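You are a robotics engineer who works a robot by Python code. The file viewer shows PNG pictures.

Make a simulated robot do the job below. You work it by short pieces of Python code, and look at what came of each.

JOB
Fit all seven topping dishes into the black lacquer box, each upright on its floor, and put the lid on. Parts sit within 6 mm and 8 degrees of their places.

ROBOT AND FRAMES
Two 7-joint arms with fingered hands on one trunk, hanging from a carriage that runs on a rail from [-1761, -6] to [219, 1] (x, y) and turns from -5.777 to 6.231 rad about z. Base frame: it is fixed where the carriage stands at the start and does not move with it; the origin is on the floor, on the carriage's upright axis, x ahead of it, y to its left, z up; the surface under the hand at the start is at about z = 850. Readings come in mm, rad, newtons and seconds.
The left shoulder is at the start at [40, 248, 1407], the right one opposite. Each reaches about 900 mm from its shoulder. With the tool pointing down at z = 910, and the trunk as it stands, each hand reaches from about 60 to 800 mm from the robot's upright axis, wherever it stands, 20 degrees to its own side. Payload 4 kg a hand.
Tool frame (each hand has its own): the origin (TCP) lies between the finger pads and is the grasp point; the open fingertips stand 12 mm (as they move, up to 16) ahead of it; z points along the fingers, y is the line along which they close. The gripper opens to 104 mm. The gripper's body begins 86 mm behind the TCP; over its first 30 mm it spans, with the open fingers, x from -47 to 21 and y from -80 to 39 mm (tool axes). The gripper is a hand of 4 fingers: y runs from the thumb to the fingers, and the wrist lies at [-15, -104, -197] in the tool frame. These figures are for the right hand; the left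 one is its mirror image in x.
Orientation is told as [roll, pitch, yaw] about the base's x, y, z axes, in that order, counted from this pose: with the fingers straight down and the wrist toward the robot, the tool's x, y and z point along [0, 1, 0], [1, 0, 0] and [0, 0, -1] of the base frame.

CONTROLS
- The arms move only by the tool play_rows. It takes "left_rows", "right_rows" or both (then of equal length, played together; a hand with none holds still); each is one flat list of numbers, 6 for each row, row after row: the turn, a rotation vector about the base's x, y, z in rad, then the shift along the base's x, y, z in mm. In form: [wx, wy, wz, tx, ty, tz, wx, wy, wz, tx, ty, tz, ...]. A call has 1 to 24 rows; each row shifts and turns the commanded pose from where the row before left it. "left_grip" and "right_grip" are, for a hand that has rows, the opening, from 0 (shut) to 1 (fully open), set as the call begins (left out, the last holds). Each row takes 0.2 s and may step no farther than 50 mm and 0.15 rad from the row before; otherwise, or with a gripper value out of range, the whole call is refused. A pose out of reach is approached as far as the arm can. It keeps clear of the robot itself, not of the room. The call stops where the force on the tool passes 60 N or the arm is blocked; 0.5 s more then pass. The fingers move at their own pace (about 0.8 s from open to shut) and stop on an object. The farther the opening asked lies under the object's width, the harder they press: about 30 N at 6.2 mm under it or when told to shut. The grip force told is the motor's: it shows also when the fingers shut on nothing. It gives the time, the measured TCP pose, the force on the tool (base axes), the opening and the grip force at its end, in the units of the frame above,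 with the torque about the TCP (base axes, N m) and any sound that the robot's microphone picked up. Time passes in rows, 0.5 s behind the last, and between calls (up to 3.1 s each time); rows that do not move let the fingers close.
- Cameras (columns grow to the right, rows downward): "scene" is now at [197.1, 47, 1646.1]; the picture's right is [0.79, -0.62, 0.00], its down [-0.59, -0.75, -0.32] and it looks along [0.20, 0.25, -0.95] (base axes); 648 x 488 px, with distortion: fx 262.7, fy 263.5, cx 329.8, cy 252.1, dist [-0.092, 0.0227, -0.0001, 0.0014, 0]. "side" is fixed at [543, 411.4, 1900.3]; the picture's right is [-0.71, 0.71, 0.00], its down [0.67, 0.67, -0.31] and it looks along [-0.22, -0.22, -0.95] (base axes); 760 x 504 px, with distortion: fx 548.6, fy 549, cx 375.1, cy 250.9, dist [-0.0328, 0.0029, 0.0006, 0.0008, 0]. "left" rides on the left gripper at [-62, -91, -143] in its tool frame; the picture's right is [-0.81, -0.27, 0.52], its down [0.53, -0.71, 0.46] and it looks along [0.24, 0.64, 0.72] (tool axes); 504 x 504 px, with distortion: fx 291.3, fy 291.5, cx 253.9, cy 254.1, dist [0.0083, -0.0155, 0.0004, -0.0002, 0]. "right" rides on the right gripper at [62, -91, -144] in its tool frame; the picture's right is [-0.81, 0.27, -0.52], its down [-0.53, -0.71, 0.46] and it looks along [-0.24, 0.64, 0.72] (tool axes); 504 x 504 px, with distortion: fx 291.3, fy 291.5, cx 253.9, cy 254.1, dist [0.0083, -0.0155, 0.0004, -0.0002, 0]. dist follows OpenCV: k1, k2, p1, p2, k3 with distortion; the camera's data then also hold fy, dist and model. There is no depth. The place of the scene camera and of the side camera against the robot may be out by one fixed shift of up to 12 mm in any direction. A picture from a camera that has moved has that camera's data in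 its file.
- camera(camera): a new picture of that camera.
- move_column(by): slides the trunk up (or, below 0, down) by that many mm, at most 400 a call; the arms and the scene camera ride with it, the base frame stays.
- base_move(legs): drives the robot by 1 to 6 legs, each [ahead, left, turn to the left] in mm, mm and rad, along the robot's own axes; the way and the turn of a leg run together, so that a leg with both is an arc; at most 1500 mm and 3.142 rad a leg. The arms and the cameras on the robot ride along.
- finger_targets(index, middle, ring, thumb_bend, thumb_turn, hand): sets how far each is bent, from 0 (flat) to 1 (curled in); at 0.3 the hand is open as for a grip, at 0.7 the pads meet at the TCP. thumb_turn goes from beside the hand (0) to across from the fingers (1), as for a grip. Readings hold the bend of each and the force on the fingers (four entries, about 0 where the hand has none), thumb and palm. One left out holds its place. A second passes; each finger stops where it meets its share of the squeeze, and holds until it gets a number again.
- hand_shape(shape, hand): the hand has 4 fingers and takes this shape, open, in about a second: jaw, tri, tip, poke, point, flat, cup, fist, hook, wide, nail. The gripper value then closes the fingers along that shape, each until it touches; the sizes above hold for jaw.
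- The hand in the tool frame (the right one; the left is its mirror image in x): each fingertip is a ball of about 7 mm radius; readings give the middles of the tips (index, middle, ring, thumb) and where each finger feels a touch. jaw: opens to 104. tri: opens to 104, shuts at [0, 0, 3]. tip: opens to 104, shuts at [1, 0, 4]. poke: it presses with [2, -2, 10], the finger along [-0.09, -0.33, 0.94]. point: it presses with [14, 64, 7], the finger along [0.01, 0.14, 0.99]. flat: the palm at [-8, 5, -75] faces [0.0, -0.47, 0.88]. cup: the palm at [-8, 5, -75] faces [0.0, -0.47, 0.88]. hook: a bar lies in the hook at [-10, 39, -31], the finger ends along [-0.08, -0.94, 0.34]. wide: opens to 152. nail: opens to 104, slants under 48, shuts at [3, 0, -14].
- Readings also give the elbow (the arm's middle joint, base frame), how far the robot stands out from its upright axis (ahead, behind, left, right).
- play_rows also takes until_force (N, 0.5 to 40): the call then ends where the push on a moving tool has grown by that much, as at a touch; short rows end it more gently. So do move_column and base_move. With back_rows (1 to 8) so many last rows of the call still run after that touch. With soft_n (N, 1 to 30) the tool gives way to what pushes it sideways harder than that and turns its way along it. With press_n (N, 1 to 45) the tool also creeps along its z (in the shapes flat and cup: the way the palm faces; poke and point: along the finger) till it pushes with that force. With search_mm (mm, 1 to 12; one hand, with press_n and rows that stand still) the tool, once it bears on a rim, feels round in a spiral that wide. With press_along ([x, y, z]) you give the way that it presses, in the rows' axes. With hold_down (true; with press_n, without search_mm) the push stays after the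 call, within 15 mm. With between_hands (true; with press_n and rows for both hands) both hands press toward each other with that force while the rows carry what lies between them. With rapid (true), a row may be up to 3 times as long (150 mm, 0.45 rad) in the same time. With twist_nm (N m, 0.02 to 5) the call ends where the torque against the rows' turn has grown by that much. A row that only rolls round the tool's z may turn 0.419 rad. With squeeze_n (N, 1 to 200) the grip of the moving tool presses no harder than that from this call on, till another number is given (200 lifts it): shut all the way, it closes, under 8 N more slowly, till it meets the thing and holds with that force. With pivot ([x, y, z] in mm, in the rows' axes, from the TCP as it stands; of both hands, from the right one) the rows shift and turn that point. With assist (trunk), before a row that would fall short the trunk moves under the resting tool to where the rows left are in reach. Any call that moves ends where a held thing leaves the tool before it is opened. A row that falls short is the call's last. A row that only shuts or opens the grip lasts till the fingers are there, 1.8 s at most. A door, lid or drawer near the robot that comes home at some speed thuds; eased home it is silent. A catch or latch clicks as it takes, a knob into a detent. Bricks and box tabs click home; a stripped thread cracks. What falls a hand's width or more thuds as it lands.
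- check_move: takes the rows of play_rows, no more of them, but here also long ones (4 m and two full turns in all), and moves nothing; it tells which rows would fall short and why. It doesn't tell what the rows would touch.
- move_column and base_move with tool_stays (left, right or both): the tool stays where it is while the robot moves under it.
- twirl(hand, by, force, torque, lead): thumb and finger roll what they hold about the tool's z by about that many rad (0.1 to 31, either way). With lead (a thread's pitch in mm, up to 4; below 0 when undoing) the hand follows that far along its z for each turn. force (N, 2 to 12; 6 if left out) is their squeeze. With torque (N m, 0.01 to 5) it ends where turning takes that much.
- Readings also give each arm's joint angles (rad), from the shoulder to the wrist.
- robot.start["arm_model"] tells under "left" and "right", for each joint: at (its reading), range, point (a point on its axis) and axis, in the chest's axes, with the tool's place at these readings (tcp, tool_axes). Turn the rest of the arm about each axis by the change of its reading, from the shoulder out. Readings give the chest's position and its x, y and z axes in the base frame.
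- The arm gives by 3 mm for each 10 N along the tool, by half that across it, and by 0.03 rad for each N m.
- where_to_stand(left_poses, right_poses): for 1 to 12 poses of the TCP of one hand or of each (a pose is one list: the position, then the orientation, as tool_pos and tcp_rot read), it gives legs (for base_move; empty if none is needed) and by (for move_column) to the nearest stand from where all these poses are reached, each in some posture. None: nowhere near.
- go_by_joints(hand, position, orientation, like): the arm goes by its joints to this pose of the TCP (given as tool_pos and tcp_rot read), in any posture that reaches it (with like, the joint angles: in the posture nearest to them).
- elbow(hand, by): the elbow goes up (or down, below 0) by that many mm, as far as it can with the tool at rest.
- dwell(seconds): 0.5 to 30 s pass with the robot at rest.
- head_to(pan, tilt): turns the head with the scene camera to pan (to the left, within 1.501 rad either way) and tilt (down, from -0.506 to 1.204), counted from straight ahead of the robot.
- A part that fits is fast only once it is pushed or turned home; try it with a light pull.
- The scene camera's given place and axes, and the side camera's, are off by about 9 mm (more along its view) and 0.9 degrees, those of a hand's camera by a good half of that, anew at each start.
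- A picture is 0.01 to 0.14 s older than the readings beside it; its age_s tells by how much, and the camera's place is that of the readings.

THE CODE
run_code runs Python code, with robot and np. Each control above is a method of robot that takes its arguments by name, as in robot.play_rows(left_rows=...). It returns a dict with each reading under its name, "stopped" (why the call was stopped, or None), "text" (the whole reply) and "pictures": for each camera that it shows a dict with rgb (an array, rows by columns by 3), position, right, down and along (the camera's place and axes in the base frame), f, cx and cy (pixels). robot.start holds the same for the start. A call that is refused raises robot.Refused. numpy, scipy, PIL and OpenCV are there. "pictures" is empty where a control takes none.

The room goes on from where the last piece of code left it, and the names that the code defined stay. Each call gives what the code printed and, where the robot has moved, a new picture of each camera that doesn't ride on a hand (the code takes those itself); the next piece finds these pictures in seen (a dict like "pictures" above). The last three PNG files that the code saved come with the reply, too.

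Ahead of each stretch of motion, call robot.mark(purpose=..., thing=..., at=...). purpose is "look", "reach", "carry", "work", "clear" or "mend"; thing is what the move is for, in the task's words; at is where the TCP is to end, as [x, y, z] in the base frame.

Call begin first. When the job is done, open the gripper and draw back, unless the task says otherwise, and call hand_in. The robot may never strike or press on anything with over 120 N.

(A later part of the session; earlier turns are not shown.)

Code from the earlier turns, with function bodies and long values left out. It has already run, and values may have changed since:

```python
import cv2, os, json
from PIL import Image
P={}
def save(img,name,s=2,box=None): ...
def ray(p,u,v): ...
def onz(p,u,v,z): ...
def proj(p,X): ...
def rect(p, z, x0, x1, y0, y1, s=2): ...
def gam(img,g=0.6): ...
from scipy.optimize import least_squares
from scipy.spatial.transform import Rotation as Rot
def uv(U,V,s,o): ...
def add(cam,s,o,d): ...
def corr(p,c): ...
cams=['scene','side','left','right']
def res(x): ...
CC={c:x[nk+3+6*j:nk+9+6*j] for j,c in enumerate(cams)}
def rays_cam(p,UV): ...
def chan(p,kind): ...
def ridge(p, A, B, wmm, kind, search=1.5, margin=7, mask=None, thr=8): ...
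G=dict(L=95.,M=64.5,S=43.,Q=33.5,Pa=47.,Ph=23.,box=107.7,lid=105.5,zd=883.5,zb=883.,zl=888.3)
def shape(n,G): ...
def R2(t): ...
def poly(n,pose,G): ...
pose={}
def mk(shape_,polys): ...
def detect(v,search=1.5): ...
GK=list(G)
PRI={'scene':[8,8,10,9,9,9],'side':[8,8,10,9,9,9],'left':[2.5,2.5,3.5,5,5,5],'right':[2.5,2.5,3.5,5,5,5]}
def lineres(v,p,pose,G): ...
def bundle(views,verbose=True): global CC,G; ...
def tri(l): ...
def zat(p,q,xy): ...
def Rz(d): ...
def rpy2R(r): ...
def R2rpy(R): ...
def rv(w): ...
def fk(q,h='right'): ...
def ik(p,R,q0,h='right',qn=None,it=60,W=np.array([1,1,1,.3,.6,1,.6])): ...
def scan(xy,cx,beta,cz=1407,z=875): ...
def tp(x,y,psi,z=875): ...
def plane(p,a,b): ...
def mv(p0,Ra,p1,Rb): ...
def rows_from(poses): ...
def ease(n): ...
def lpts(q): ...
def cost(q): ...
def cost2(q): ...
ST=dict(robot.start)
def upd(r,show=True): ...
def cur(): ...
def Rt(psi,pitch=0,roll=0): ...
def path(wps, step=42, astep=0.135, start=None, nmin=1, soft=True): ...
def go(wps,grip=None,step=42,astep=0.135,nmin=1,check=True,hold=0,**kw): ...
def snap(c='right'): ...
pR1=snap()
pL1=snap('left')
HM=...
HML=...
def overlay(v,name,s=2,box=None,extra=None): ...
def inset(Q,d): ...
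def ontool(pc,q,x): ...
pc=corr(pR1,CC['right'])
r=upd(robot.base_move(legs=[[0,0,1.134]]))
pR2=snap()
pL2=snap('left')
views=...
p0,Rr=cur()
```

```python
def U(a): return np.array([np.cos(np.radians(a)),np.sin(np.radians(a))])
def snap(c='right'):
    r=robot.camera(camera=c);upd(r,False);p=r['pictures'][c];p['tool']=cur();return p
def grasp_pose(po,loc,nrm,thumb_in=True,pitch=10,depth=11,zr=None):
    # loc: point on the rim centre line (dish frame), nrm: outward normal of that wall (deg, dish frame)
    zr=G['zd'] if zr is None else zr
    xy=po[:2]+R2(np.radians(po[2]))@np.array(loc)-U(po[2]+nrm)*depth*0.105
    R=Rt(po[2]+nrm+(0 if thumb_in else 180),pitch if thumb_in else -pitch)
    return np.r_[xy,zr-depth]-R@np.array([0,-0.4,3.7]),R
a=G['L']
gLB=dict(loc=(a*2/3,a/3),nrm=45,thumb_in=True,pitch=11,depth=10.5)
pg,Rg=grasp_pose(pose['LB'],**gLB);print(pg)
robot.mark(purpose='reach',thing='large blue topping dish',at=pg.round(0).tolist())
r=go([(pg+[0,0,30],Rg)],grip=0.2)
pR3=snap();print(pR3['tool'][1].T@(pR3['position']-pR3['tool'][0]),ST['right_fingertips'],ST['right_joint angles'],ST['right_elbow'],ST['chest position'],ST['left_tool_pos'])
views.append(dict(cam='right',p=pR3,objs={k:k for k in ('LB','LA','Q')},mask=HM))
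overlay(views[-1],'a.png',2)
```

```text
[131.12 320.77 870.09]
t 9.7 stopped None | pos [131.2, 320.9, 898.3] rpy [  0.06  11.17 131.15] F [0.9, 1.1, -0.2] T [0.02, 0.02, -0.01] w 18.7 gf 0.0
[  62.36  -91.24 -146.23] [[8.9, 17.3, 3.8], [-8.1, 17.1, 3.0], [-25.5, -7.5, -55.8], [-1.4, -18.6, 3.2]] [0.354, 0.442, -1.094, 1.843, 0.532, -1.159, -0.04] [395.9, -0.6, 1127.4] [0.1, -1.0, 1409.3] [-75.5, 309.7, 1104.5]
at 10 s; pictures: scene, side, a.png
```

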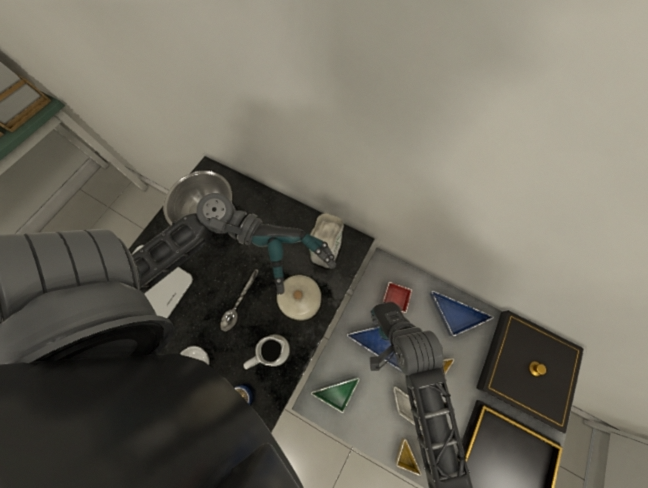

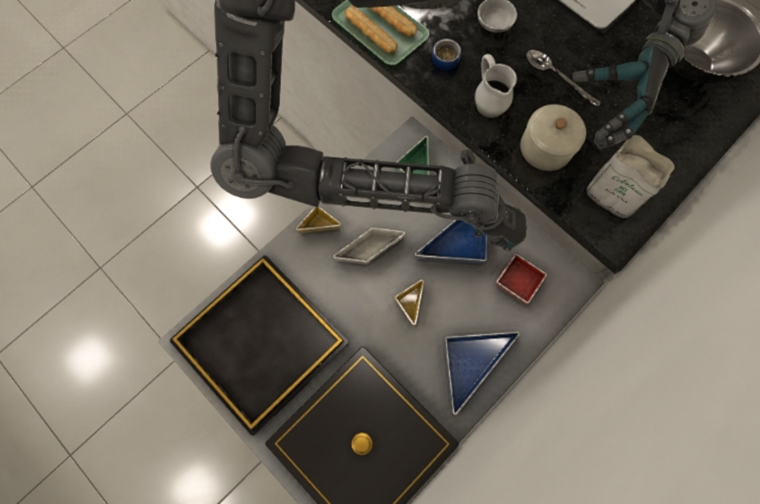

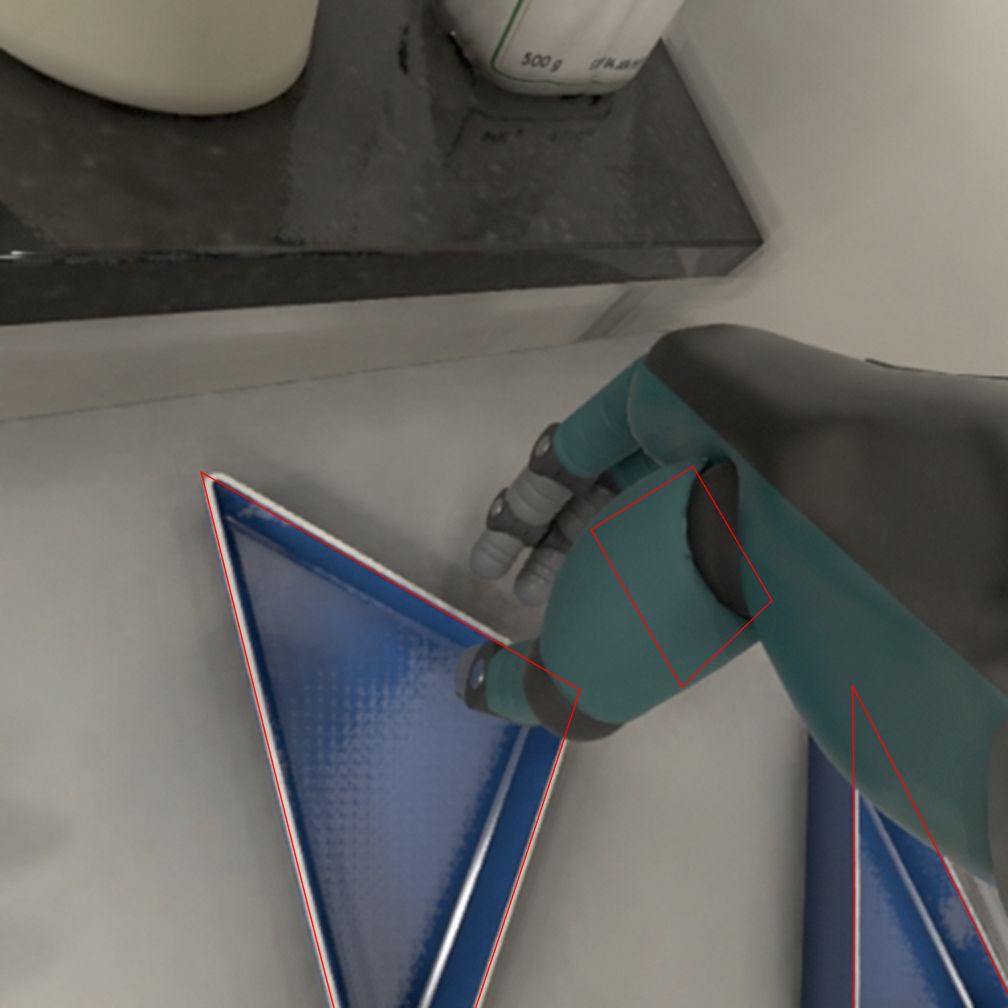

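```python
P['right']['tool']=(np.array(robot.start['right_tool_pos']),rpy2R(robot.start['right_tcp_rot']))
pR1['tool']=(np.array([346.0,17.1,1010.9]),rpy2R([-0.003,0,1.152]))
pR2['tool']=(np.array([123.5,322.7,1011.2]),rpy2R([-0.004,0.001,2.308]))
def vcam(v,cc=None,d=None):
    p=corr(v['p'],(cc or CC)[v['cam']])
    d=v.get('d') if d is None else d
    if d is not None:
        p['position']=p['position']+d[:3];R=rv(d[3:]/1000)
        for k in('right','down','along'): p[k]=R@p[k]
    return p
def detect(v,search=1.5):
    p=vcam(v);v['L']=[]
    for key,n in v['objs'].items():
        Q=poly(n,pose[key],G)
        for i in range(len(Q)):
            UV,ws=ridge(p,Q[i],Q[(i+1)%len(Q)],{'box':6,'lid':3.5}.get(n,2.6),'gold' if n in('box','lid') else 'w',search,mask=v['mask'])
            if len(UV)>=3: v['L'].append((key,n,i,UV,rays_cam(p,UV),np.median(ws)))
def rob(e): return np.sign(e)*np.sqrt(2*0.09*(np.sqrt(1+e*e/0.09)-1))
def bundle(views,verbose=True,sp=0.7,sr=1.0):
    views=[v for v in views if v['L']]
    ks=sorted({l[0] for v in views for l in v['L']});hv=[v for v in views if v['cam'] in('left','right')]
    n=3*len(ks);m=n+len(GK);o=m+24
    x0=np.r_[np.concatenate([pose[k] for k in ks]),[G[k] for k in GK],np.concatenate([CC[c] for c in cams]),np.concatenate([v.get('d',np.zeros(6)) for v in hv])]
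    idx={id(v):o+6*j for j,v in enumerate(hv)}
    def un(x): return {k:x[3*j:3*j+3] for j,k in enumerate(ks)},dict(zip(GK,x[n:m])),{c:x[m+6*j:m+6*j+6] for j,c in enumerate(cams)}
    def fv(x,v):
        po,g,cc=un(x);d=x[idx[id(v)]:idx[id(v)]+6] if id(v) in idx else None
        return np.concatenate([rob(e)/np.sqrt(len(e))/v.get('sig',0.15) for e in lineres(v,vcam(v,cc,d),po,g)])
    wp=np.r_[np.zeros(m),1/np.concatenate([PRI[c] for c in cams]),np.tile(1/np.array([sp]*3+[sr]*3),len(hv))]
    x=x0.copy()
    for it in range(8):
        H=np.diag(wp**2+1e-4);b=-wp**2*x
        for v in views:
            cols=list(range(n,m))+[m+6*cams.index(v['cam'])+j for j in range(6)]+[3*ks.index(k)+j for k in {l[0] for l in v['L']} for j in range(3)]
            if id(v) in idx: cols+=list(range(idx[id(v)],idx[id(v)]+6))
            r=fv(x,v);J=np.zeros((len(r),len(cols)))
            for j,c in enumerate(cols):
                y=x.copy();y[c]+=1e-3;J[:,j]=(fv(y,v)-r)/1e-3
            H[np.ix_(cols,cols)]+=J.T@J;b[cols]-=J.T@r
        dx=np.linalg.solve(H,b);x+=dx*(0.6 if it<3 else 0.85)
        if np.abs(dx).max()<0.02: break
    po,g,cc=un(x);pose.update(po);G.update({k:float(v) for k,v in g.items()});CC.update(cc)
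    for v in hv: v['d']=x[idx[id(v)]:idx[id(v)]+6].copy()
    if verbose:
        sd=un(np.sqrt(np.diag(np.linalg.inv(H))))
        print({k:round(v,2) for k,v in G.items()},'sd z',round(sd[1]['zd'],2))
        for k in ks: print(k,pose[k],sd[0][k])
        for c in cams: print(c,CC[c],sd[2][c])
        print([(v['cam'],round(float(np.median(np.abs(np.concatenate(lineres(v,vcam(v),pose,G))))),2)) for v in views])
for s_ in (4,1.5):
    detect(views[-1],s_);bundle(views,s_<2,sp=1.5)
for v in views:
    if v['cam']=='right':
        p0,Rr=v['p']['tool'];print(v['d'],'tool-based minus reported',p0+Rr@[62,-91.5,-144]-v['p']['position'])
```

```text
{'L': 99.23, 'M': 68.95, 'S': 47.13, 'Q': 34.8, 'Pa': 49.25, 'Ph': 24.01, 'box': 108.87, 'lid': 106.28, 'zd': 879.11, 'zb': 880.58, 'zl': 885.2} sd z 1.82
LA [322.25 496.59 -85.6 ] [1.2  1.52 0.13]
LB [159.07 251.57  86.06] [0.86 0.89 0.12]
M [ 96.32 129.58 -45.17] [0.88 0.83 0.27]
PG [303.54 169.42  -7.01] [0.99 0.8  0.18]
Q [143.31 422.53   9.1 ] [0.99 1.31 0.27]
S1 [316.47 317.25 -56.4 ] [1.07 1.03 0.24]
S2 [ 350.16   73.57 -128.28] [1.07 0.81 0.2 ]
box [581.55 156.73   0.11] [1.69 0.97 0.11]
lid [569.75 423.09   0.37] [1.74 1.41 0.12]
scene [ -6.08 -11.46  16.41  12.5    0.86 -15.17] [1.81 2.02 1.94 2.27 2.03 1.74]
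side [13.18  5.99  6.93 -0.74 -2.66 -6.98] [2.24 2.48 2.96 2.13 1.93 1.64]
left [-1.92  1.96  1.57  3.5  -1.42 -2.48] [1.35 1.19 1.34 1.25 1.51 1.59]
right [ 3.18  0.84  4.11 -8.36 -1.21  3.21] [1.02 1.04 1.36 1.42 1.22 1.46]
[('scene', 0.07), ('side', 0.05), ('left', 0.05), ('right', 0.05), ('right', 0.07), ('left', 0.08), ('side', 0.04), ('right', 0.04), ('left', 0.07), ('right', 0.04)]
[-0.23 -0.74 -0.4  -0.25  0.25  0.33] tool-based minus reported [ 0.41  0.49 -0.51]
[ 0.42  0.14  0.72  0.02  0.37 -0.85] tool-based minus reported [1.25 0.4  0.41]
[-0.78  0.45  0.67  0.17  0.02  0.21] tool-based minus reported [-0.52  0.2   1.24]
[ 0.64 -0.09 -0.96 -0.05  0.03  0.06] tool-based minus reported [ 0.72 -0.28 -2.14]
at 10 s; pictures: none, as the robot has not moved
```

```python
CAMOFF=np.array([61.8,-91.6,-144.0])
def fixpos(p):
    if 'raw' not in p:
        p['raw']=p['position'].copy();p0,Rr=p['tool'];p['position']=0.4*p['raw']+0.6*(p0+Rr@CAMOFF)
def snap(c='right'):
    r=robot.camera(camera=c);upd(r,False);p=r['pictures'][c];p['tool']=cur()
    if c=='right': fixpos(p)
    return p
for v in views:
    if v['cam']=='right': fixpos(v['p']);v['d']=np.zeros(6)
bundle(views,True,sp=0.7)
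pg,Rg=grasp_pose(pose['LB'],**gLB);print(pg)
r=go([(pg,Rg)],step=10,until_force=5)
print(r['text'][:200])
if not r['stopped']:
    r=upd(robot.play_rows(right_rows=[0.]*6,right_grip=0.0));print(ST['right_fingertips'],ST['right_finger forces'])
pR4=snap();save(pR4['rgb'],'a.png',2)
```

```text
{'L': 99.32, 'M': 69.01, 'S': 47.16, 'Q': 34.83, 'Pa': 49.29, 'Ph': 24.03, 'box': 108.97, 'lid': 106.38, 'zd': 877.67, 'zb': 879.1, 'zl': 883.75} sd z 1.13
LA [322.77 497.3  -85.58] [0.8  0.98 0.12]
LB [159.54 251.98  86.09] [0.5  0.53 0.11]
M [ 96.81 129.89 -45.14] [0.51 0.52 0.26]
PG [304.15 169.84  -7.01] [0.59 0.48 0.17]
Q [143.7  423.1    9.12] [0.64 0.84 0.26]
S1 [317.05 317.8  -56.37] [0.66 0.64 0.23]
S2 [ 350.87   73.91 -128.25] [0.62 0.46 0.19]
box [582.43 157.24   0.13] [1.04 0.66 0.1 ]
lid [570.52 423.83   0.39] [1.12 0.93 0.1 ]
scene [ -5.75 -11.7   17.35  12.58   0.68 -15.53] [1.68 1.9  1.25 2.26 2.   1.44]
side [13.16  7.02  7.13 -0.86 -2.78 -7.37] [2.05 2.25 1.85 2.1  1.85 1.35]
left [-2.81  2.42  2.51  3.27 -1.64 -2.59] [0.94 0.77 0.8  1.19 1.35 1.35]
right [ 3.03  1.3   5.13 -8.11 -1.39  2.96] [0.62 0.66 0.83 1.27 1.12 1.23]
[('scene', 0.07), ('side', 0.05), ('left', 0.05), ('right', 0.05), ('right', 0.07), ('left', 0.08), ('side', 0.04), ('right', 0.04), ('left', 0.07), ('right', 0.04)]
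[131.03 320.3  870.72]
t 11.3 stopped None | pos [131.6, 318.5, 872.5] rpy [ -0.11  10.66 131.09] F [-0.3, 1.1, 0.6] T [0.0, -0.02, 0.01] w 18.7 gf 0.0
time_s: 11.3
left_tool_pos: [-75.5, 309.7, 1104.5]
left_tcp_rot: [-1.229, -0.008, 0.996]
left_ft_force: [0.1, -0.4, -0.2]
left_wrist_torque: [0.0, 0.02, -0.01]
left_gripper_width: 103.6
left_finger_fo
t 12.4 stopped None | pos [131.5, 318.2, 872.3] rpy [  0.    10.66 131.09] F [0.3, 0.1, -0.2] T [0.01, 0.05, -0.02] w 0.0 gf 30.3
[[8.1, 6.8, 4.1], [-8.5, 6.2, 3.6], [-25.0, -7.0, -57.4], [0.0, -6.8, 3.9]] [9.1, 7.3, 0.0, 0.1, 16.2, 0.0]
at 12 s; pictures: scene, side, a.png
```

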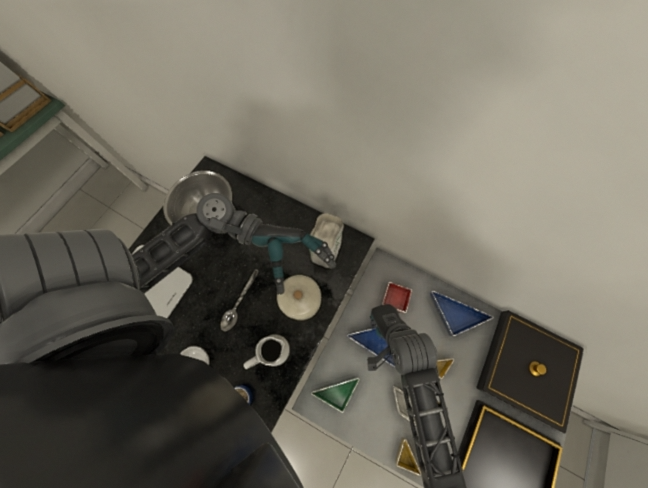

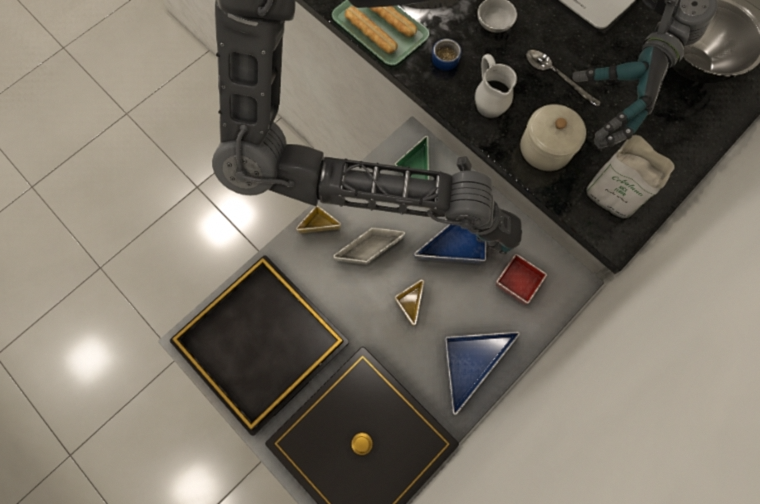

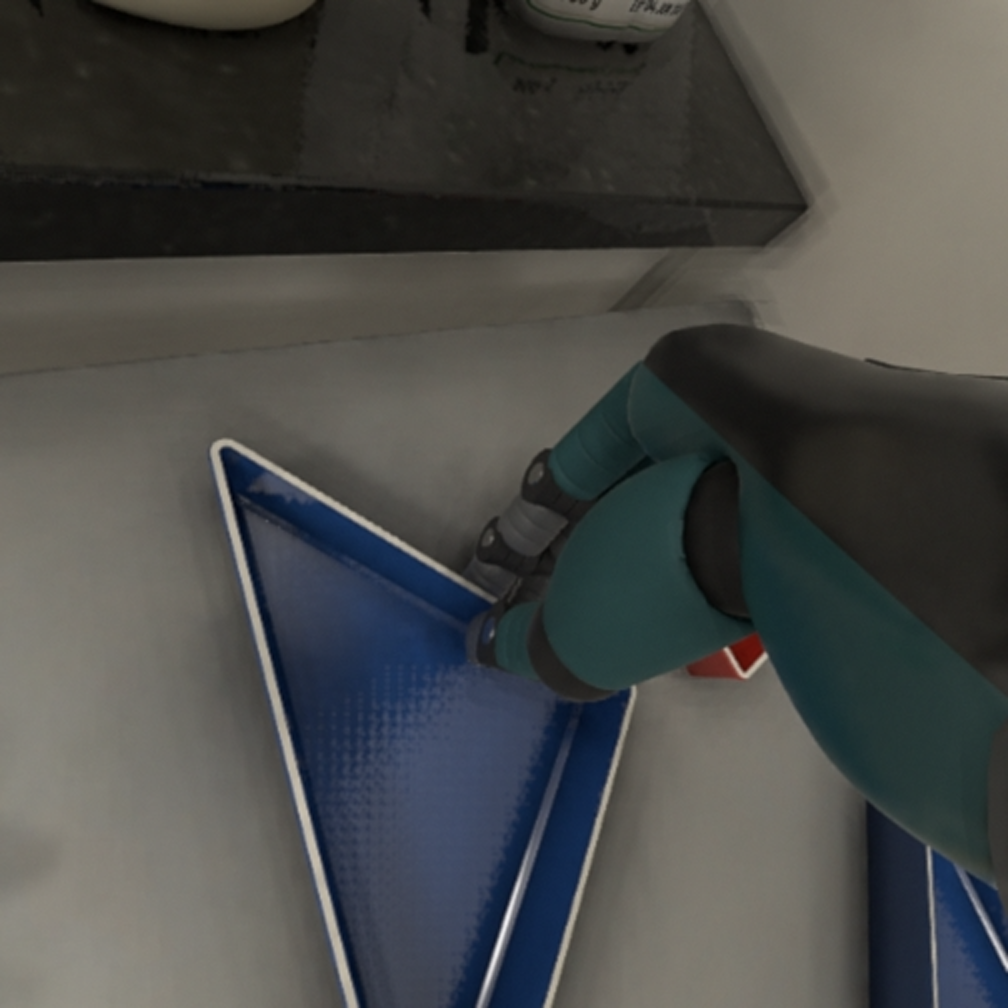

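```python
EST=[np.array([131.2,319.2,871.6]),rpy2R(ST['right_tcp_rot'])]
def meas(): return np.array(ST['right_tool_pos'],float),rpy2R(ST['right_tcp_rot'])
def cur(): return EST[0].copy(),EST[1].copy()
def blend(pp,Rp,K):
    pm,Rm=meas();EST[0]=pp+K*(pm-pp);EST[1]=rv(0.6*Rot.from_matrix(Rm@Rp.T).as_rotvec())@Rp if K<1 else Rm
def go(wps,grip=None,step=42,astep=0.135,nmin=1,check=True,hold=0,**kw):
    pts=path(wps,step,astep,nmin=nmin);rows=rows_from(pts)+[0.]*6*hold
    assert len(rows)<=144,len(rows)//6
    if check:
        t=robot.check_move(right_rows=rows)['text']
        if 'every row is in reach' not in t: raise RuntimeError(t)
    if grip is not None: kw['right_grip']=grip
    r=upd(robot.play_rows(right_rows=rows,**kw))
    dev=meas()[0]-pts[-1][0]
    if r['stopped'] or np.linalg.norm(dev)>4.5: blend(*pts[-1],1);print('  off target by',dev)
    else: blend(*pts[-1],0.4)
    return r
def snap(c='right'):
    r=robot.camera(camera=c);upd(r,False);p=r['pictures'][c];p['tool']=cur();p['meas']=meas()
    if c=='right':
        p['raw']=p['position'].copy();p0,Rr=p['tool'];p['position']=0.3*p['raw']+0.7*(p0+Rr@CAMOFF)
    return p
def T_of(po,zr=None): return np.array([po[0],po[1],G['zd'] if zr is None else zr]),Rz(po[2])
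def poly3(n,T):
    s=shape(n,G);return np.c_[s,np.zeros(len(s))]@T[1].T+T[0]
def fit6(n,T,vs,piv,sp=(2,2,1.5),sr=(6,6,4),searches=(10,4,1.5),verbose=True):
    x=np.zeros(6)
    def TT(x): R=rv(np.radians(x[3:]));return piv+R@(T[0]-piv)+x[:3],R@T[1]
    w={'box':6,'lid':3.5}.get(n,2.6);kd='gold' if n in('box','lid') else 'w'
    for s_ in searches:
        L=[]
        for v in vs:
            p=vcam(v);Q=poly3(n,TT(x));sc=1 if v['cam']=='right' else 0.3
            for i in range(len(Q)):
                UV,ws=ridge(p,Q[i],Q[(i+1)%len(Q)],w,kd,max(1.2,s_*sc),mask=v['mask'])
                if len(UV)>=4: L.append((p,i,rays_cam(p,UV),v))
        def f(x,raw=False):
            Q=poly3(n,TT(x));r=[]
            for p,i,rc,v in L:
                A=np.stack([p['right'],p['down'],p['along']],1);N=np.cross(Q[i]-p['position'],Q[(i+1)%len(Q)]-p['position'])@A
                e=rc@N/np.hypot(N[0],N[1])*p['f'];r.append(e if raw else rob(e)/np.sqrt(len(e))/v.get('sig',0.15))
            return r if raw else np.concatenate(r+[x/np.r_[sp,sr]])
        S=least_squares(f,x);x=S.x
    if verbose: print(' fit',n,'dx',x,'sd',np.sqrt(np.diag(np.linalg.inv(S.jac.T@S.jac))),[(l[3]['cam'][0],l[1],len(e),round(float(np.median(np.abs(e))),2)) for l,e in zip(L,f(x,True))])
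    return TT(x)
def descr(T):
    e=Rot.from_matrix(T[1]).as_euler('xyz',degrees=True);return 'pos %s roll/pitch/yaw %s'%(T[0].round(1),e.round(2))
def rel(T,H): return H[1].T@(T[0]-H[0]),H[1].T@T[1]
def app(H,D): return H[0]+H[1]@D[0],H[1]@D[1]
def ov3(v,name,items,s=2,box=None):
    p=vcam(v);im=cv2.resize(gam(p['rgb'],0.8),None,fx=s,fy=s,interpolation=cv2.INTER_CUBIC)
    for Q,col in items:
        for i in range(len(Q)):
            X=np.linspace(Q[i],Q[(i+1)%len(Q)],20);X=X[((X-p['position'])@p['along'])>0.55*np.linalg.norm(X-p['position'],axis=1)]
            if len(X)>1: cv2.polylines(im,[((proj(p,X)+.5)*s*16-8).astype(np.int32)],False,col,1,cv2.LINE_AA,4)
    if box: im=im[box[1]*s:box[3]*s,box[0]*s:box[2]*s]
    Image.fromarray(im).save(name)
HS=mk((504,504),[[(232,285),(240,255),(315,165),(350,155),(504,175),(504,504),(490,450),(420,410),(375,322),(300,355),(270,350),(230,335),(230,308),(252,298)]])
H0=cur();v=dict(cam='right',p=pR4,mask=HS)
T=fit6('LB',T_of(pose['LB']),[v],H0[0]);print('gripped',descr(T));D=rel(T,H0)
robot.mark(purpose='carry',thing='large blue topping dish',at=[549,192,876])
r=go([(H0[0]+[0,0,55],H0[1])],step=16)
print(ST['right_fingertips'],ST['right_finger forces'])
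v=dict(cam='right',p=snap(),mask=HS);H=cur()
T=fit6('LB',app(H,D),[v],H[0]);print('lifted',descr(T),poly3('LB',T)[:,2]);D=rel(T,H)
ov3(v,'a.png',[(poly3('LB',T),(255,0,0))])
save(snap('left')['rgb'],'b.png',4,(180,200,420,500))
```

```text
fit LB dx [ 1.31 -2.13  0.36 -0.08 -0.3  -0.14] sd [0.3  0.18 0.46 0.46 0.75 0.16] [('r', 0, 27, 0.05), ('r', 1, 23, 0.04), ('r', 2, 25, 0.06)]
gripped pos [160.6 249.8 878.3] roll/pitch/yaw [-0.3   0.06 85.94]
t 14.0 stopped None | pos [132.9, 321.3, 927.5] rpy [ -0.06  11.   131.15] F [0.9, 0.3, 0.4] T [0.0, -0.02, -0.01] w 0.0 gf 29.9
[[8.1, -0.5, 2.3], [-9.0, 6.2, 3.2], [-24.6, -4.1, -65.6], [-1.3, 1.9, 0.2]] [0.1, 0.0, 0.0, 0.0, 0.0, 0.0]
 fit LB dx [0. 0. 0. 0. 0. 0.] sd [2.  2.  1.5 6.  6.  4. ] []
lifted pos [161.4 250.7 933.9] roll/pitch/yaw [-0.47  0.18 85.98] [933.06 934.69 933.56]
at 14 s; pictures: scene, side, a.png, b.png
```

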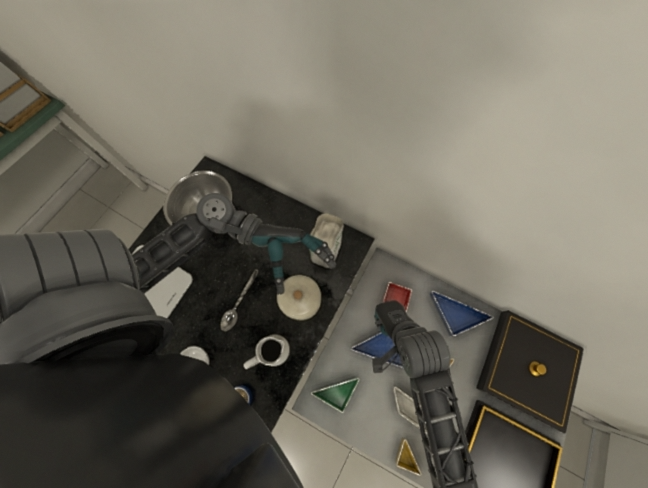

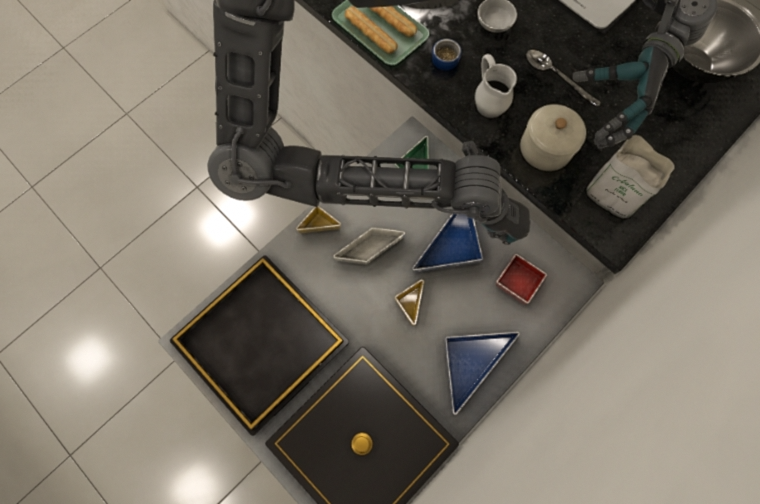

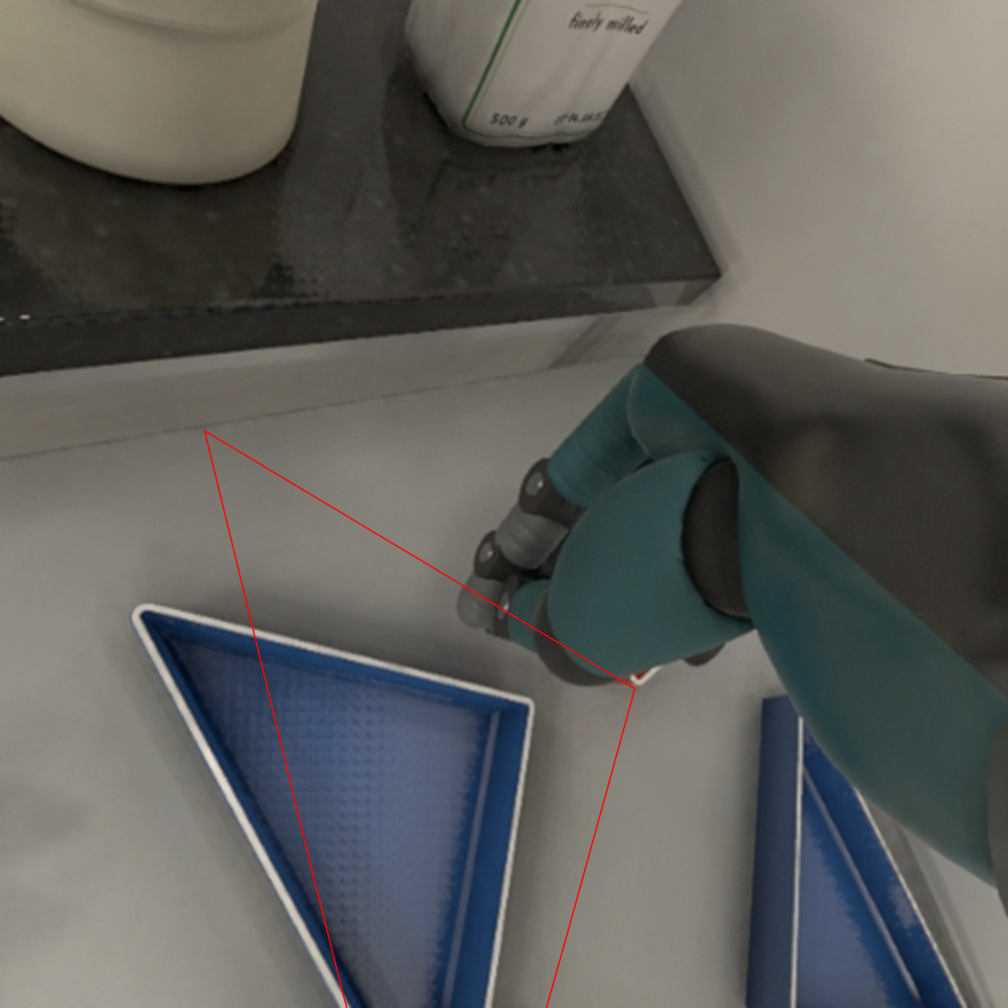

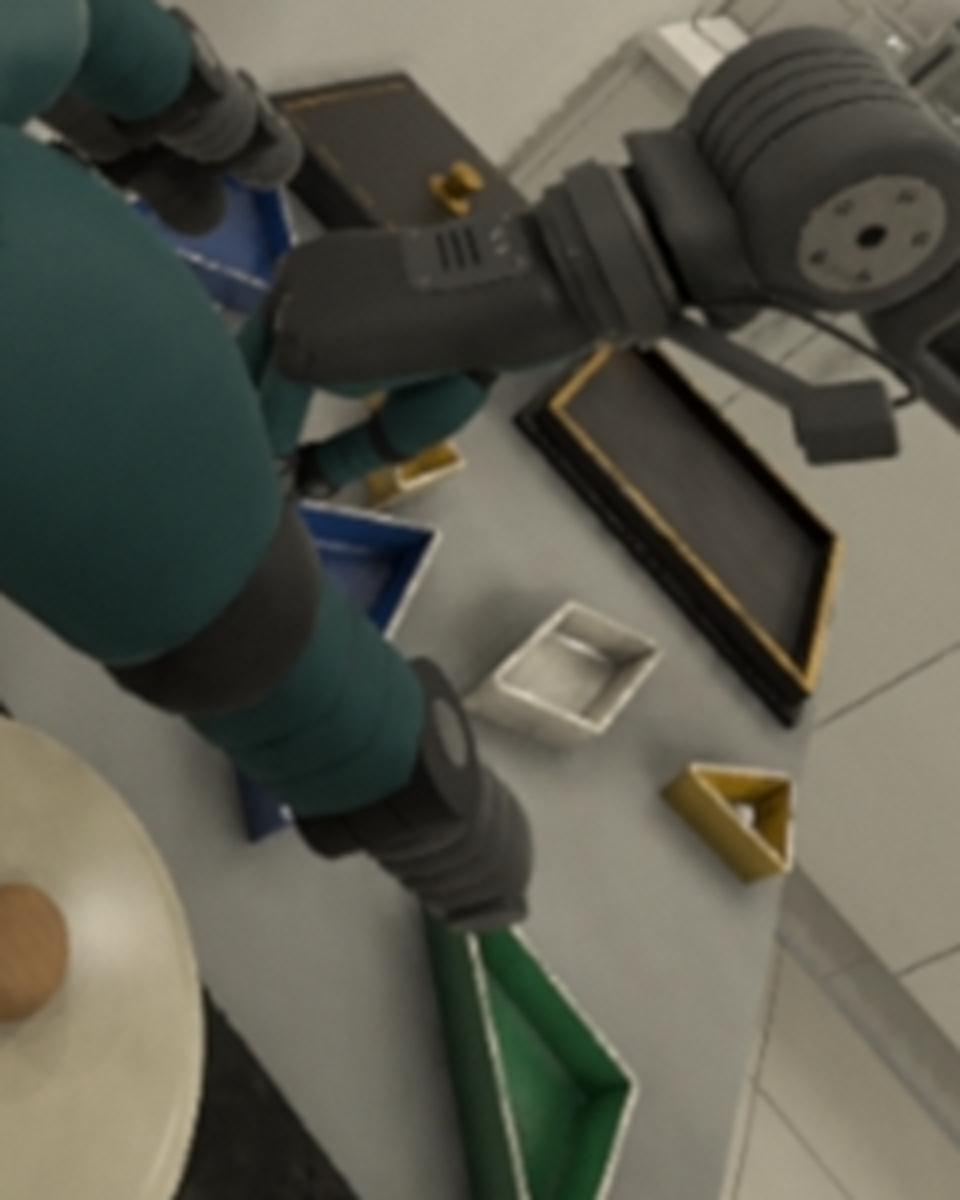

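```python
print([l for l in r['text'].split('\n') if not l.startswith('left')])
vr=v;vs=dict(cam='side',p=snap('side'),mask=mk((504,760),[[(210,140),(500,150),(530,215),(510,245),(470,218),(320,208)]]))
pc=vcam(vr)
A=onz(pc,*uv(137,608,2,(0,0)),G['zd']);B=onz(pc,*uv(531,704,2,(0,0)),G['zd']);print(A,B)
yaw=np.degrees(np.arctan2(*(B-A)[1::-1]))+45
pose['LB2']=np.r_[B[:2]-U(yaw)*(G['L']-0.7),yaw];print(pose['LB2'])
vr['objs']={'LB2':'LB','LA':'LA'};vs['objs']={'LB2':'LB','S1':'S1','Q':'Q','PG':'PG','box':'box'}
views+=[vr,vs]
for s_ in (4,1.5):
    detect(vr,s_);detect(vs,2);bundle(views,s_<2)
overlay(vr,'a.png',2)
# finger directions at full opening, from the start picture
pc=vcam(views[3]);p0,Rr=P['right']['tool']
for n,q,x in [('th IP',(440,778),9),('th tip',(420,845),0),('idx DIP',(540,445),15),('idx tip',(530,472),6)]:
    print(n,ontool(pc,uv(*q,2,(0,0)),x))
```

```text
['time_s: 14.0', 'right_tool_pos: [132.9, 321.3, 927.5]', 'right_tcp_rot: [-0.001, 0.192, 2.289]', 'right_ft_force: [0.9, 0.3, 0.4]', 'right_wrist_torque: [0.0, -0.02, -0.01]', 'right_gripper_width: 0.0', 'right_finger_force: 29.9', 'right_shape: tri', 'right_bend: [0.72, 0.7, 1.0, 0.73, 1.0]', 'right_finger forces: [0.1, 0.0, 0.0, 0.0, 0.0, 0.0]', 'right_fingertips: [[8.1, -0.5, 2.3], [-9.0, 6.2, 3.2], [-24.6, -4.1, -65.6], [-1.3, 1.9, 0.2]]', 'right_joint angles: [0.37, 0.454, -1.075, 1.913, 0.55, -1.222, -0.021]', 'right_elbow: [401.4, 1.6, 1131.0]', "right joints allow a turn about the tool's z of: [1.92, -3.316]", 'trunk travel left (down, up): [-530.0, 233.0]', 'robot x, y, heading: [1.2, -0.3, 1.152]', 'stands out: [409.0, 237.0, 459.0, 440.0]', 'chest position: [0.1, -1.1, 1409.3]', 'chest axes: [[0.403, 0.9152, 0.0], [-0.9152, 0.403, 0.0], [0.0, 0.0, 1.0]]', 'head pan, tilt: [0.902, 1.25]']
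[ 90.33 232.32 877.67] [169.08 343.63 877.67]
[185.73 246.43  99.72]
{'L': 99.37, 'M': 69.02, 'S': 47.16, 'Q': 34.82, 'Pa': 49.3, 'Ph': 24.03, 'box': 108.99, 'lid': 106.39, 'zd': 877.64, 'zb': 879.11, 'zl': 883.74} sd z 1.12
LA [322.72 497.27 -85.58] [0.79 0.96 0.11]
LB [159.49 251.91  86.09] [0.48 0.52 0.11]
LB2 [185.68 246.89  99.51] [0.53 0.53 0.13]
M [ 96.76 129.8  -45.13] [0.49 0.5  0.26]
PG [304.16 169.79  -7.01] [0.57 0.46 0.16]
Q [143.63 423.04   9.14] [0.62 0.82 0.23]
S1 [317.03 317.73 -56.38] [0.65 0.62 0.21]
S2 [ 350.86   73.81 -128.25] [0.61 0.45 0.19]
box [582.43 157.13   0.13] [1.03 0.64 0.09]
lid [570.51 423.78   0.39] [1.11 0.92 0.1 ]
scene [ -5.75 -11.74  17.26  12.45   0.71 -15.58] [1.66 1.89 1.24 2.24 1.98 1.43]
side [13.31  6.95  7.03 -0.84 -2.95 -7.34] [1.95 2.16 1.83 2.   1.76 1.31]
left [-2.79  2.44  2.47  3.29 -1.63 -2.65] [0.92 0.76 0.8  1.18 1.35 1.34]
right [ 3.12  1.43  5.14 -8.07 -1.39  3.  ] [0.59 0.63 0.81 1.23 1.06 1.21]
[('scene', 0.07), ('side', 0.05), ('left', 0.06), ('right', 0.05), ('right', 0.08), ('left', 0.08), ('side', 0.04), ('right', 0.05), ('left', 0.08), ('right', 0.04), ('right', 0.05), ('side', 0.05)]
th IP [  9.   -55.04 -20.1 ]
th tip [  0.   -64.05   0.78]
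idx DIP [ 15.    44.11 -23.31]
idx tip [ 6.   57.51  1.96]
at 14 s; pictures: a.png
```

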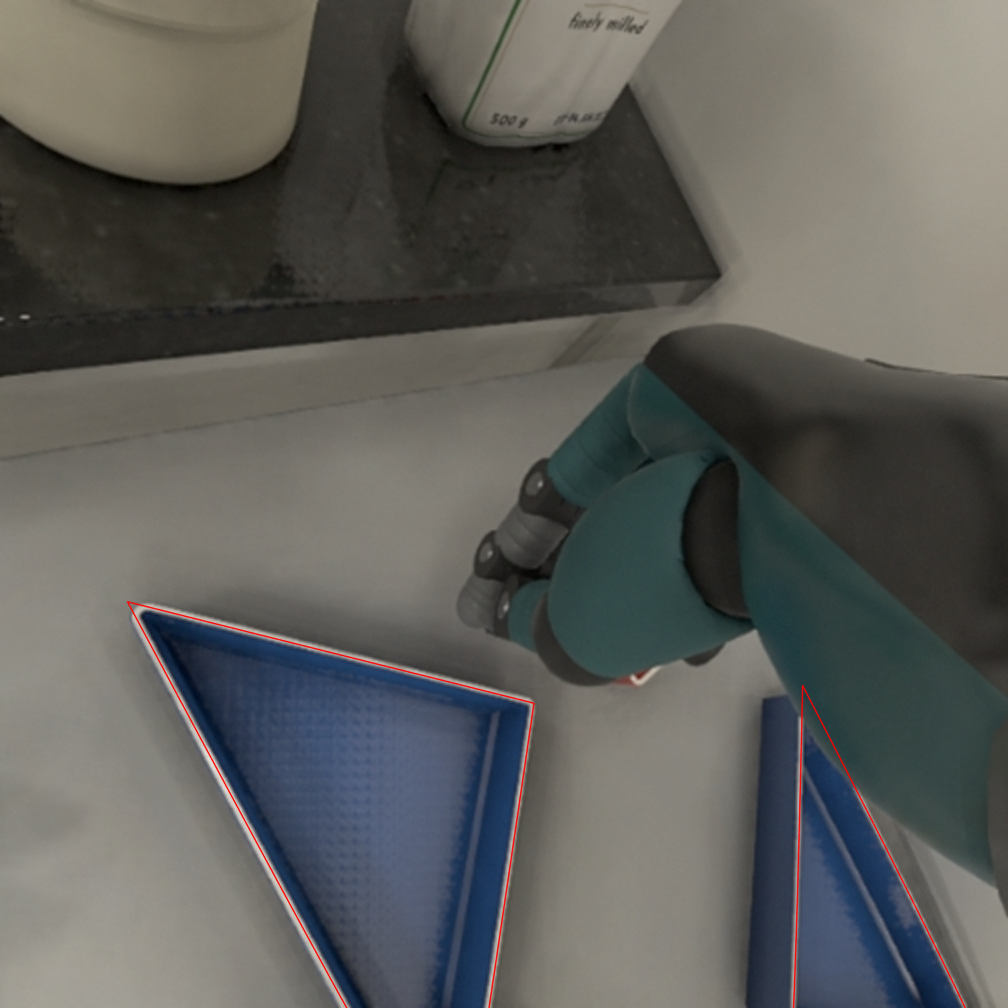

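```python
def chk(l):
    W=[cur()]+[(np.array([x,y,z],float),Rt(ps)) for x,y,z,ps in l]
    return robot.check_move(right_rows=rows_from(W))['text'].split('\n')[0]
print(1,chk([(178,293,873,99.5),(350,220,940,50),(526,157,890,0),(420,300,940,45),(326,447,873,94),(582,215,890,90),(120,106,873,135),(660,80,890,135)]))
print(2,chk([(660,80,890,135),(500,70,930,185),(337,56,873,232),(440,70,930,160),(530,78,890,90),(144,423,873,99),(582,105,890,45),(329,299,873,124),(470,220,930,60),(610,157,890,0),(304,170,873,83),(660,185,890,0),(570,424,905,60),(582,157,925,60)]))
print(3,chk([(120,106,873,135),(400,150,930,180),(654,229,890,225)]))
print(4,chk([(200,150,930,40),(120,106,873,-45)]))
```

```text
1 every row is in reach
Traceback (most recent call last):
  File "code23", line 6, in <module>
    print(2,chk([(660,80,890,135),(500,70,930,185),(337,56,873,232),(440,70,930,160),(530,78,890,90),(144,423,873,99),(582,105,890,45),(329,299,873,124),(470,220,930,60),(610,157,890,0),(304,170,873,83),(660,185,890,0),(570,424,905,60),(582,157,925,60)]))
            ~~~^^^^^^^^^^^^^^^^^^^^^^^^^^^^^^^^^^^^^^^^^^^^^^^^^^^^^^^^^^^^^^^^^^^^^^^^^^^^^^^^^^^^^^^^^^^^^^^^^^^^^^^^^^^^^^^^^^^^^^^^^^^^^^^^^^^^^^^^^^^^^^^^^^^^^^^^^^^^^^^^^^^^^^^^^^^^^^^^^^^^^^^^^^^^^^^^^^^^^^^^^^^^^^^^^^^^^^^^^^^^^^^^^^^^^^^^^^^^^^^
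  File "code23", line 4, in chk
    return robot.check_move(right_rows=rows_from(W))['text'].split('\n')[0]
           ~~~~~~~~~~~~~~~~^^^^^^^^^^^^^^^^^^^^^^^^^
Refused: row 14 goes too far
at 14 s; pictures: scene, side
```

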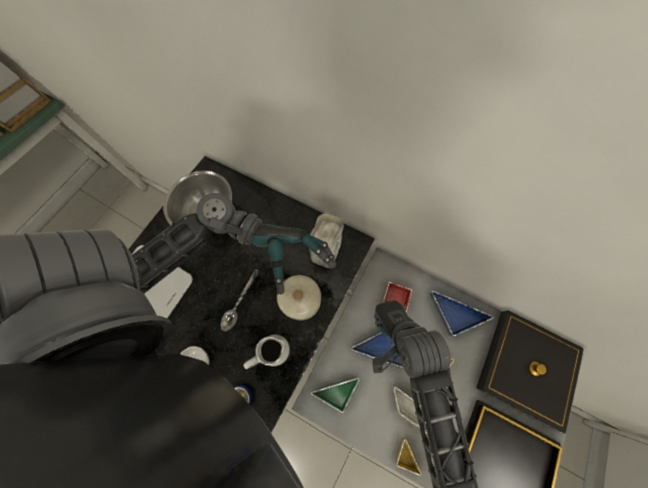

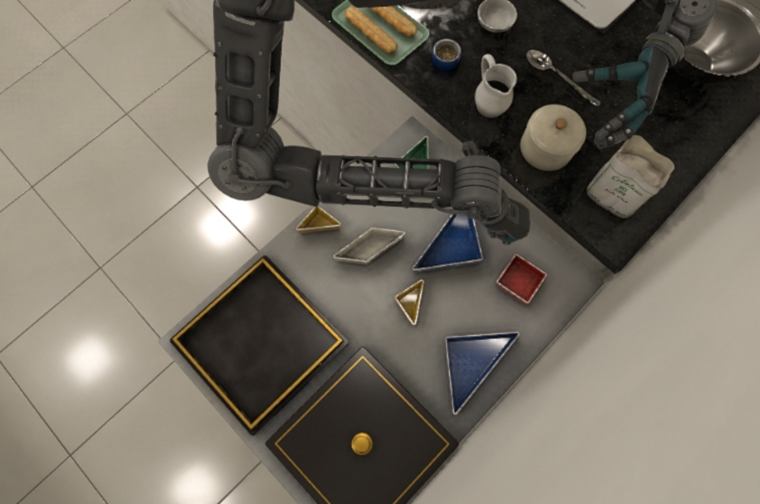

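```python
print(2,chk([(660,80,890,135),(500,70,930,185),(337,56,873,232),(440,70,930,160),(530,78,890,90),(144,423,873,99),(582,105,890,45)]))
print(2,chk([(329,299,873,124),(470,220,930,60),(610,157,890,0),(304,170,873,83),(660,185,890,0),(570,424,905,60),(582,157,925,60)]))
print(3,chk([(120,106,873,135),(400,150,930,180),(654,229,890,225)]))
print(4,chk([(200,150,930,40),(120,106,873,-45)]))
```

```text
2 every row is in reach
2 every row is in reach
3 right hand would fall short: row 3 (row 3: joint 7 at its end (1 is at the shoulder); short by 12.0 mm and 0.035 rad; the last pose is in reach with the trunk moved by -150.0 mm; with assist the robot looks for a place from which the rows are in reach)
4 right hand would fall short: row 2 (row 2: the arm would meet the robot's body; short by 8.0 mm and 0.105 rad; another posture of the arm reaches the last pose; with assist the robot looks for a place from which the rows are in reach)
at 14 s; pictures: scene, side
```

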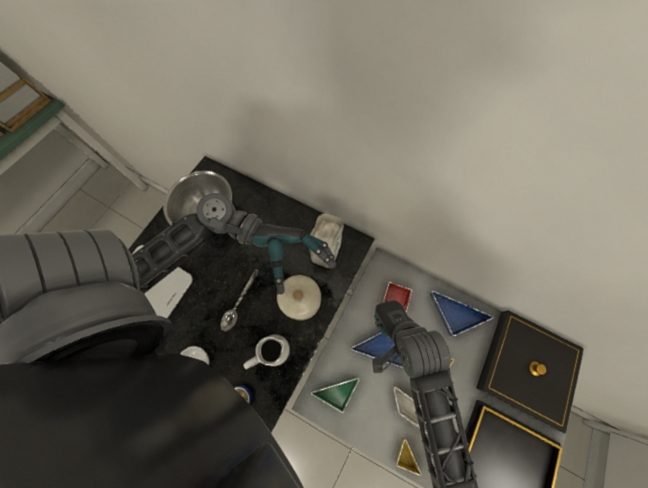

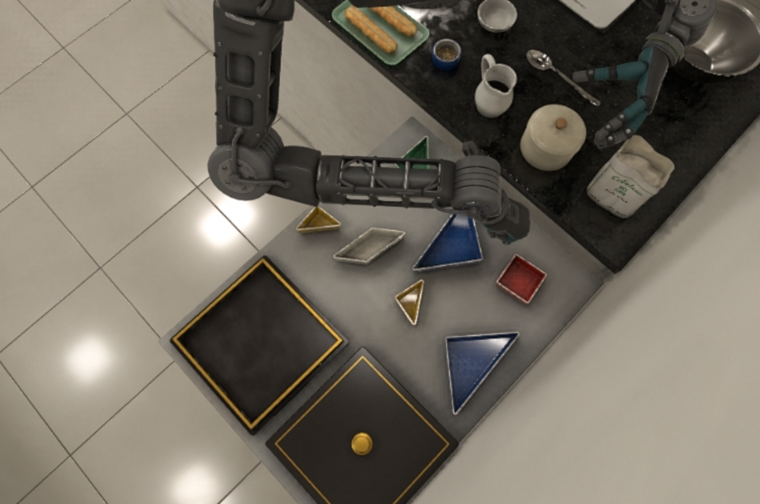

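```python
def span_pose(po,s,flip=False,depth=8,lat=0,pitch=0):
    R=Rt(po[2]+(180 if flip else 0),pitch)
    xy=po[:2]+R2(np.radians(po[2]))@np.array([s,lat])
    return np.r_[xy,G['zd']-depth]-R@np.array([-0.3,-0.35,3.0]),R
pg,Rg=span_pose(pose['LB2'],47.0);print(pg)
robot.mark(purpose='mend',thing='large blue topping dish, gripped anew from outside',at=pg.round(0).tolist())
r=go([(pg+[0,0,24],Rg)],grip=1.0,step=25,nmin=5)
print(ST['right_fingertips'])
HO=mk((504,504),[[(250,240),(262,212),(315,170),(350,155),(504,175),(504,504),(490,450),(420,415),(378,335),(310,380),(262,420),(220,445),(195,440),(192,400),(215,365),(250,335),(262,290),(275,265)]])
v=dict(cam='right',p=snap(),mask=HO,objs={'LB2':'LB','LA':'LA','Q':'Q'});views.append(v)
for s_ in (4,1.5):
    detect(v,s_);bundle(views,False)
print(v['d'],pose['LB2'],G['zd'],CC['right'])
overlay(v,'a.png',2)
pL=snap('left');save(gam(pL['rgb'],0.7),'b.png',6,(220,220,400,420))
```

```text
[177.56 293.54 872.64]
t 15.8 stopped None | pos [176.9, 293.1, 895.3] rpy [-0.23  0.   99.47] F [0.3, 0.2, -0.2] T [0.03, 0.0, -0.01] w 98.3 gf 0.1
[[9.0, 56.4, 2.6], [-9.0, 59.7, 4.2], [-25.0, -6.6, -54.9], [-0.3, -60.0, 1.8]]
[-0.19  0.14  0.09 -0.2   0.02  0.25] [185.66 246.86  99.48] 877.6945426730717 [ 3.13  1.31  5.14 -8.32 -1.61  2.88]
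at 16 s; pictures: scene, side, a.png, b.png
```

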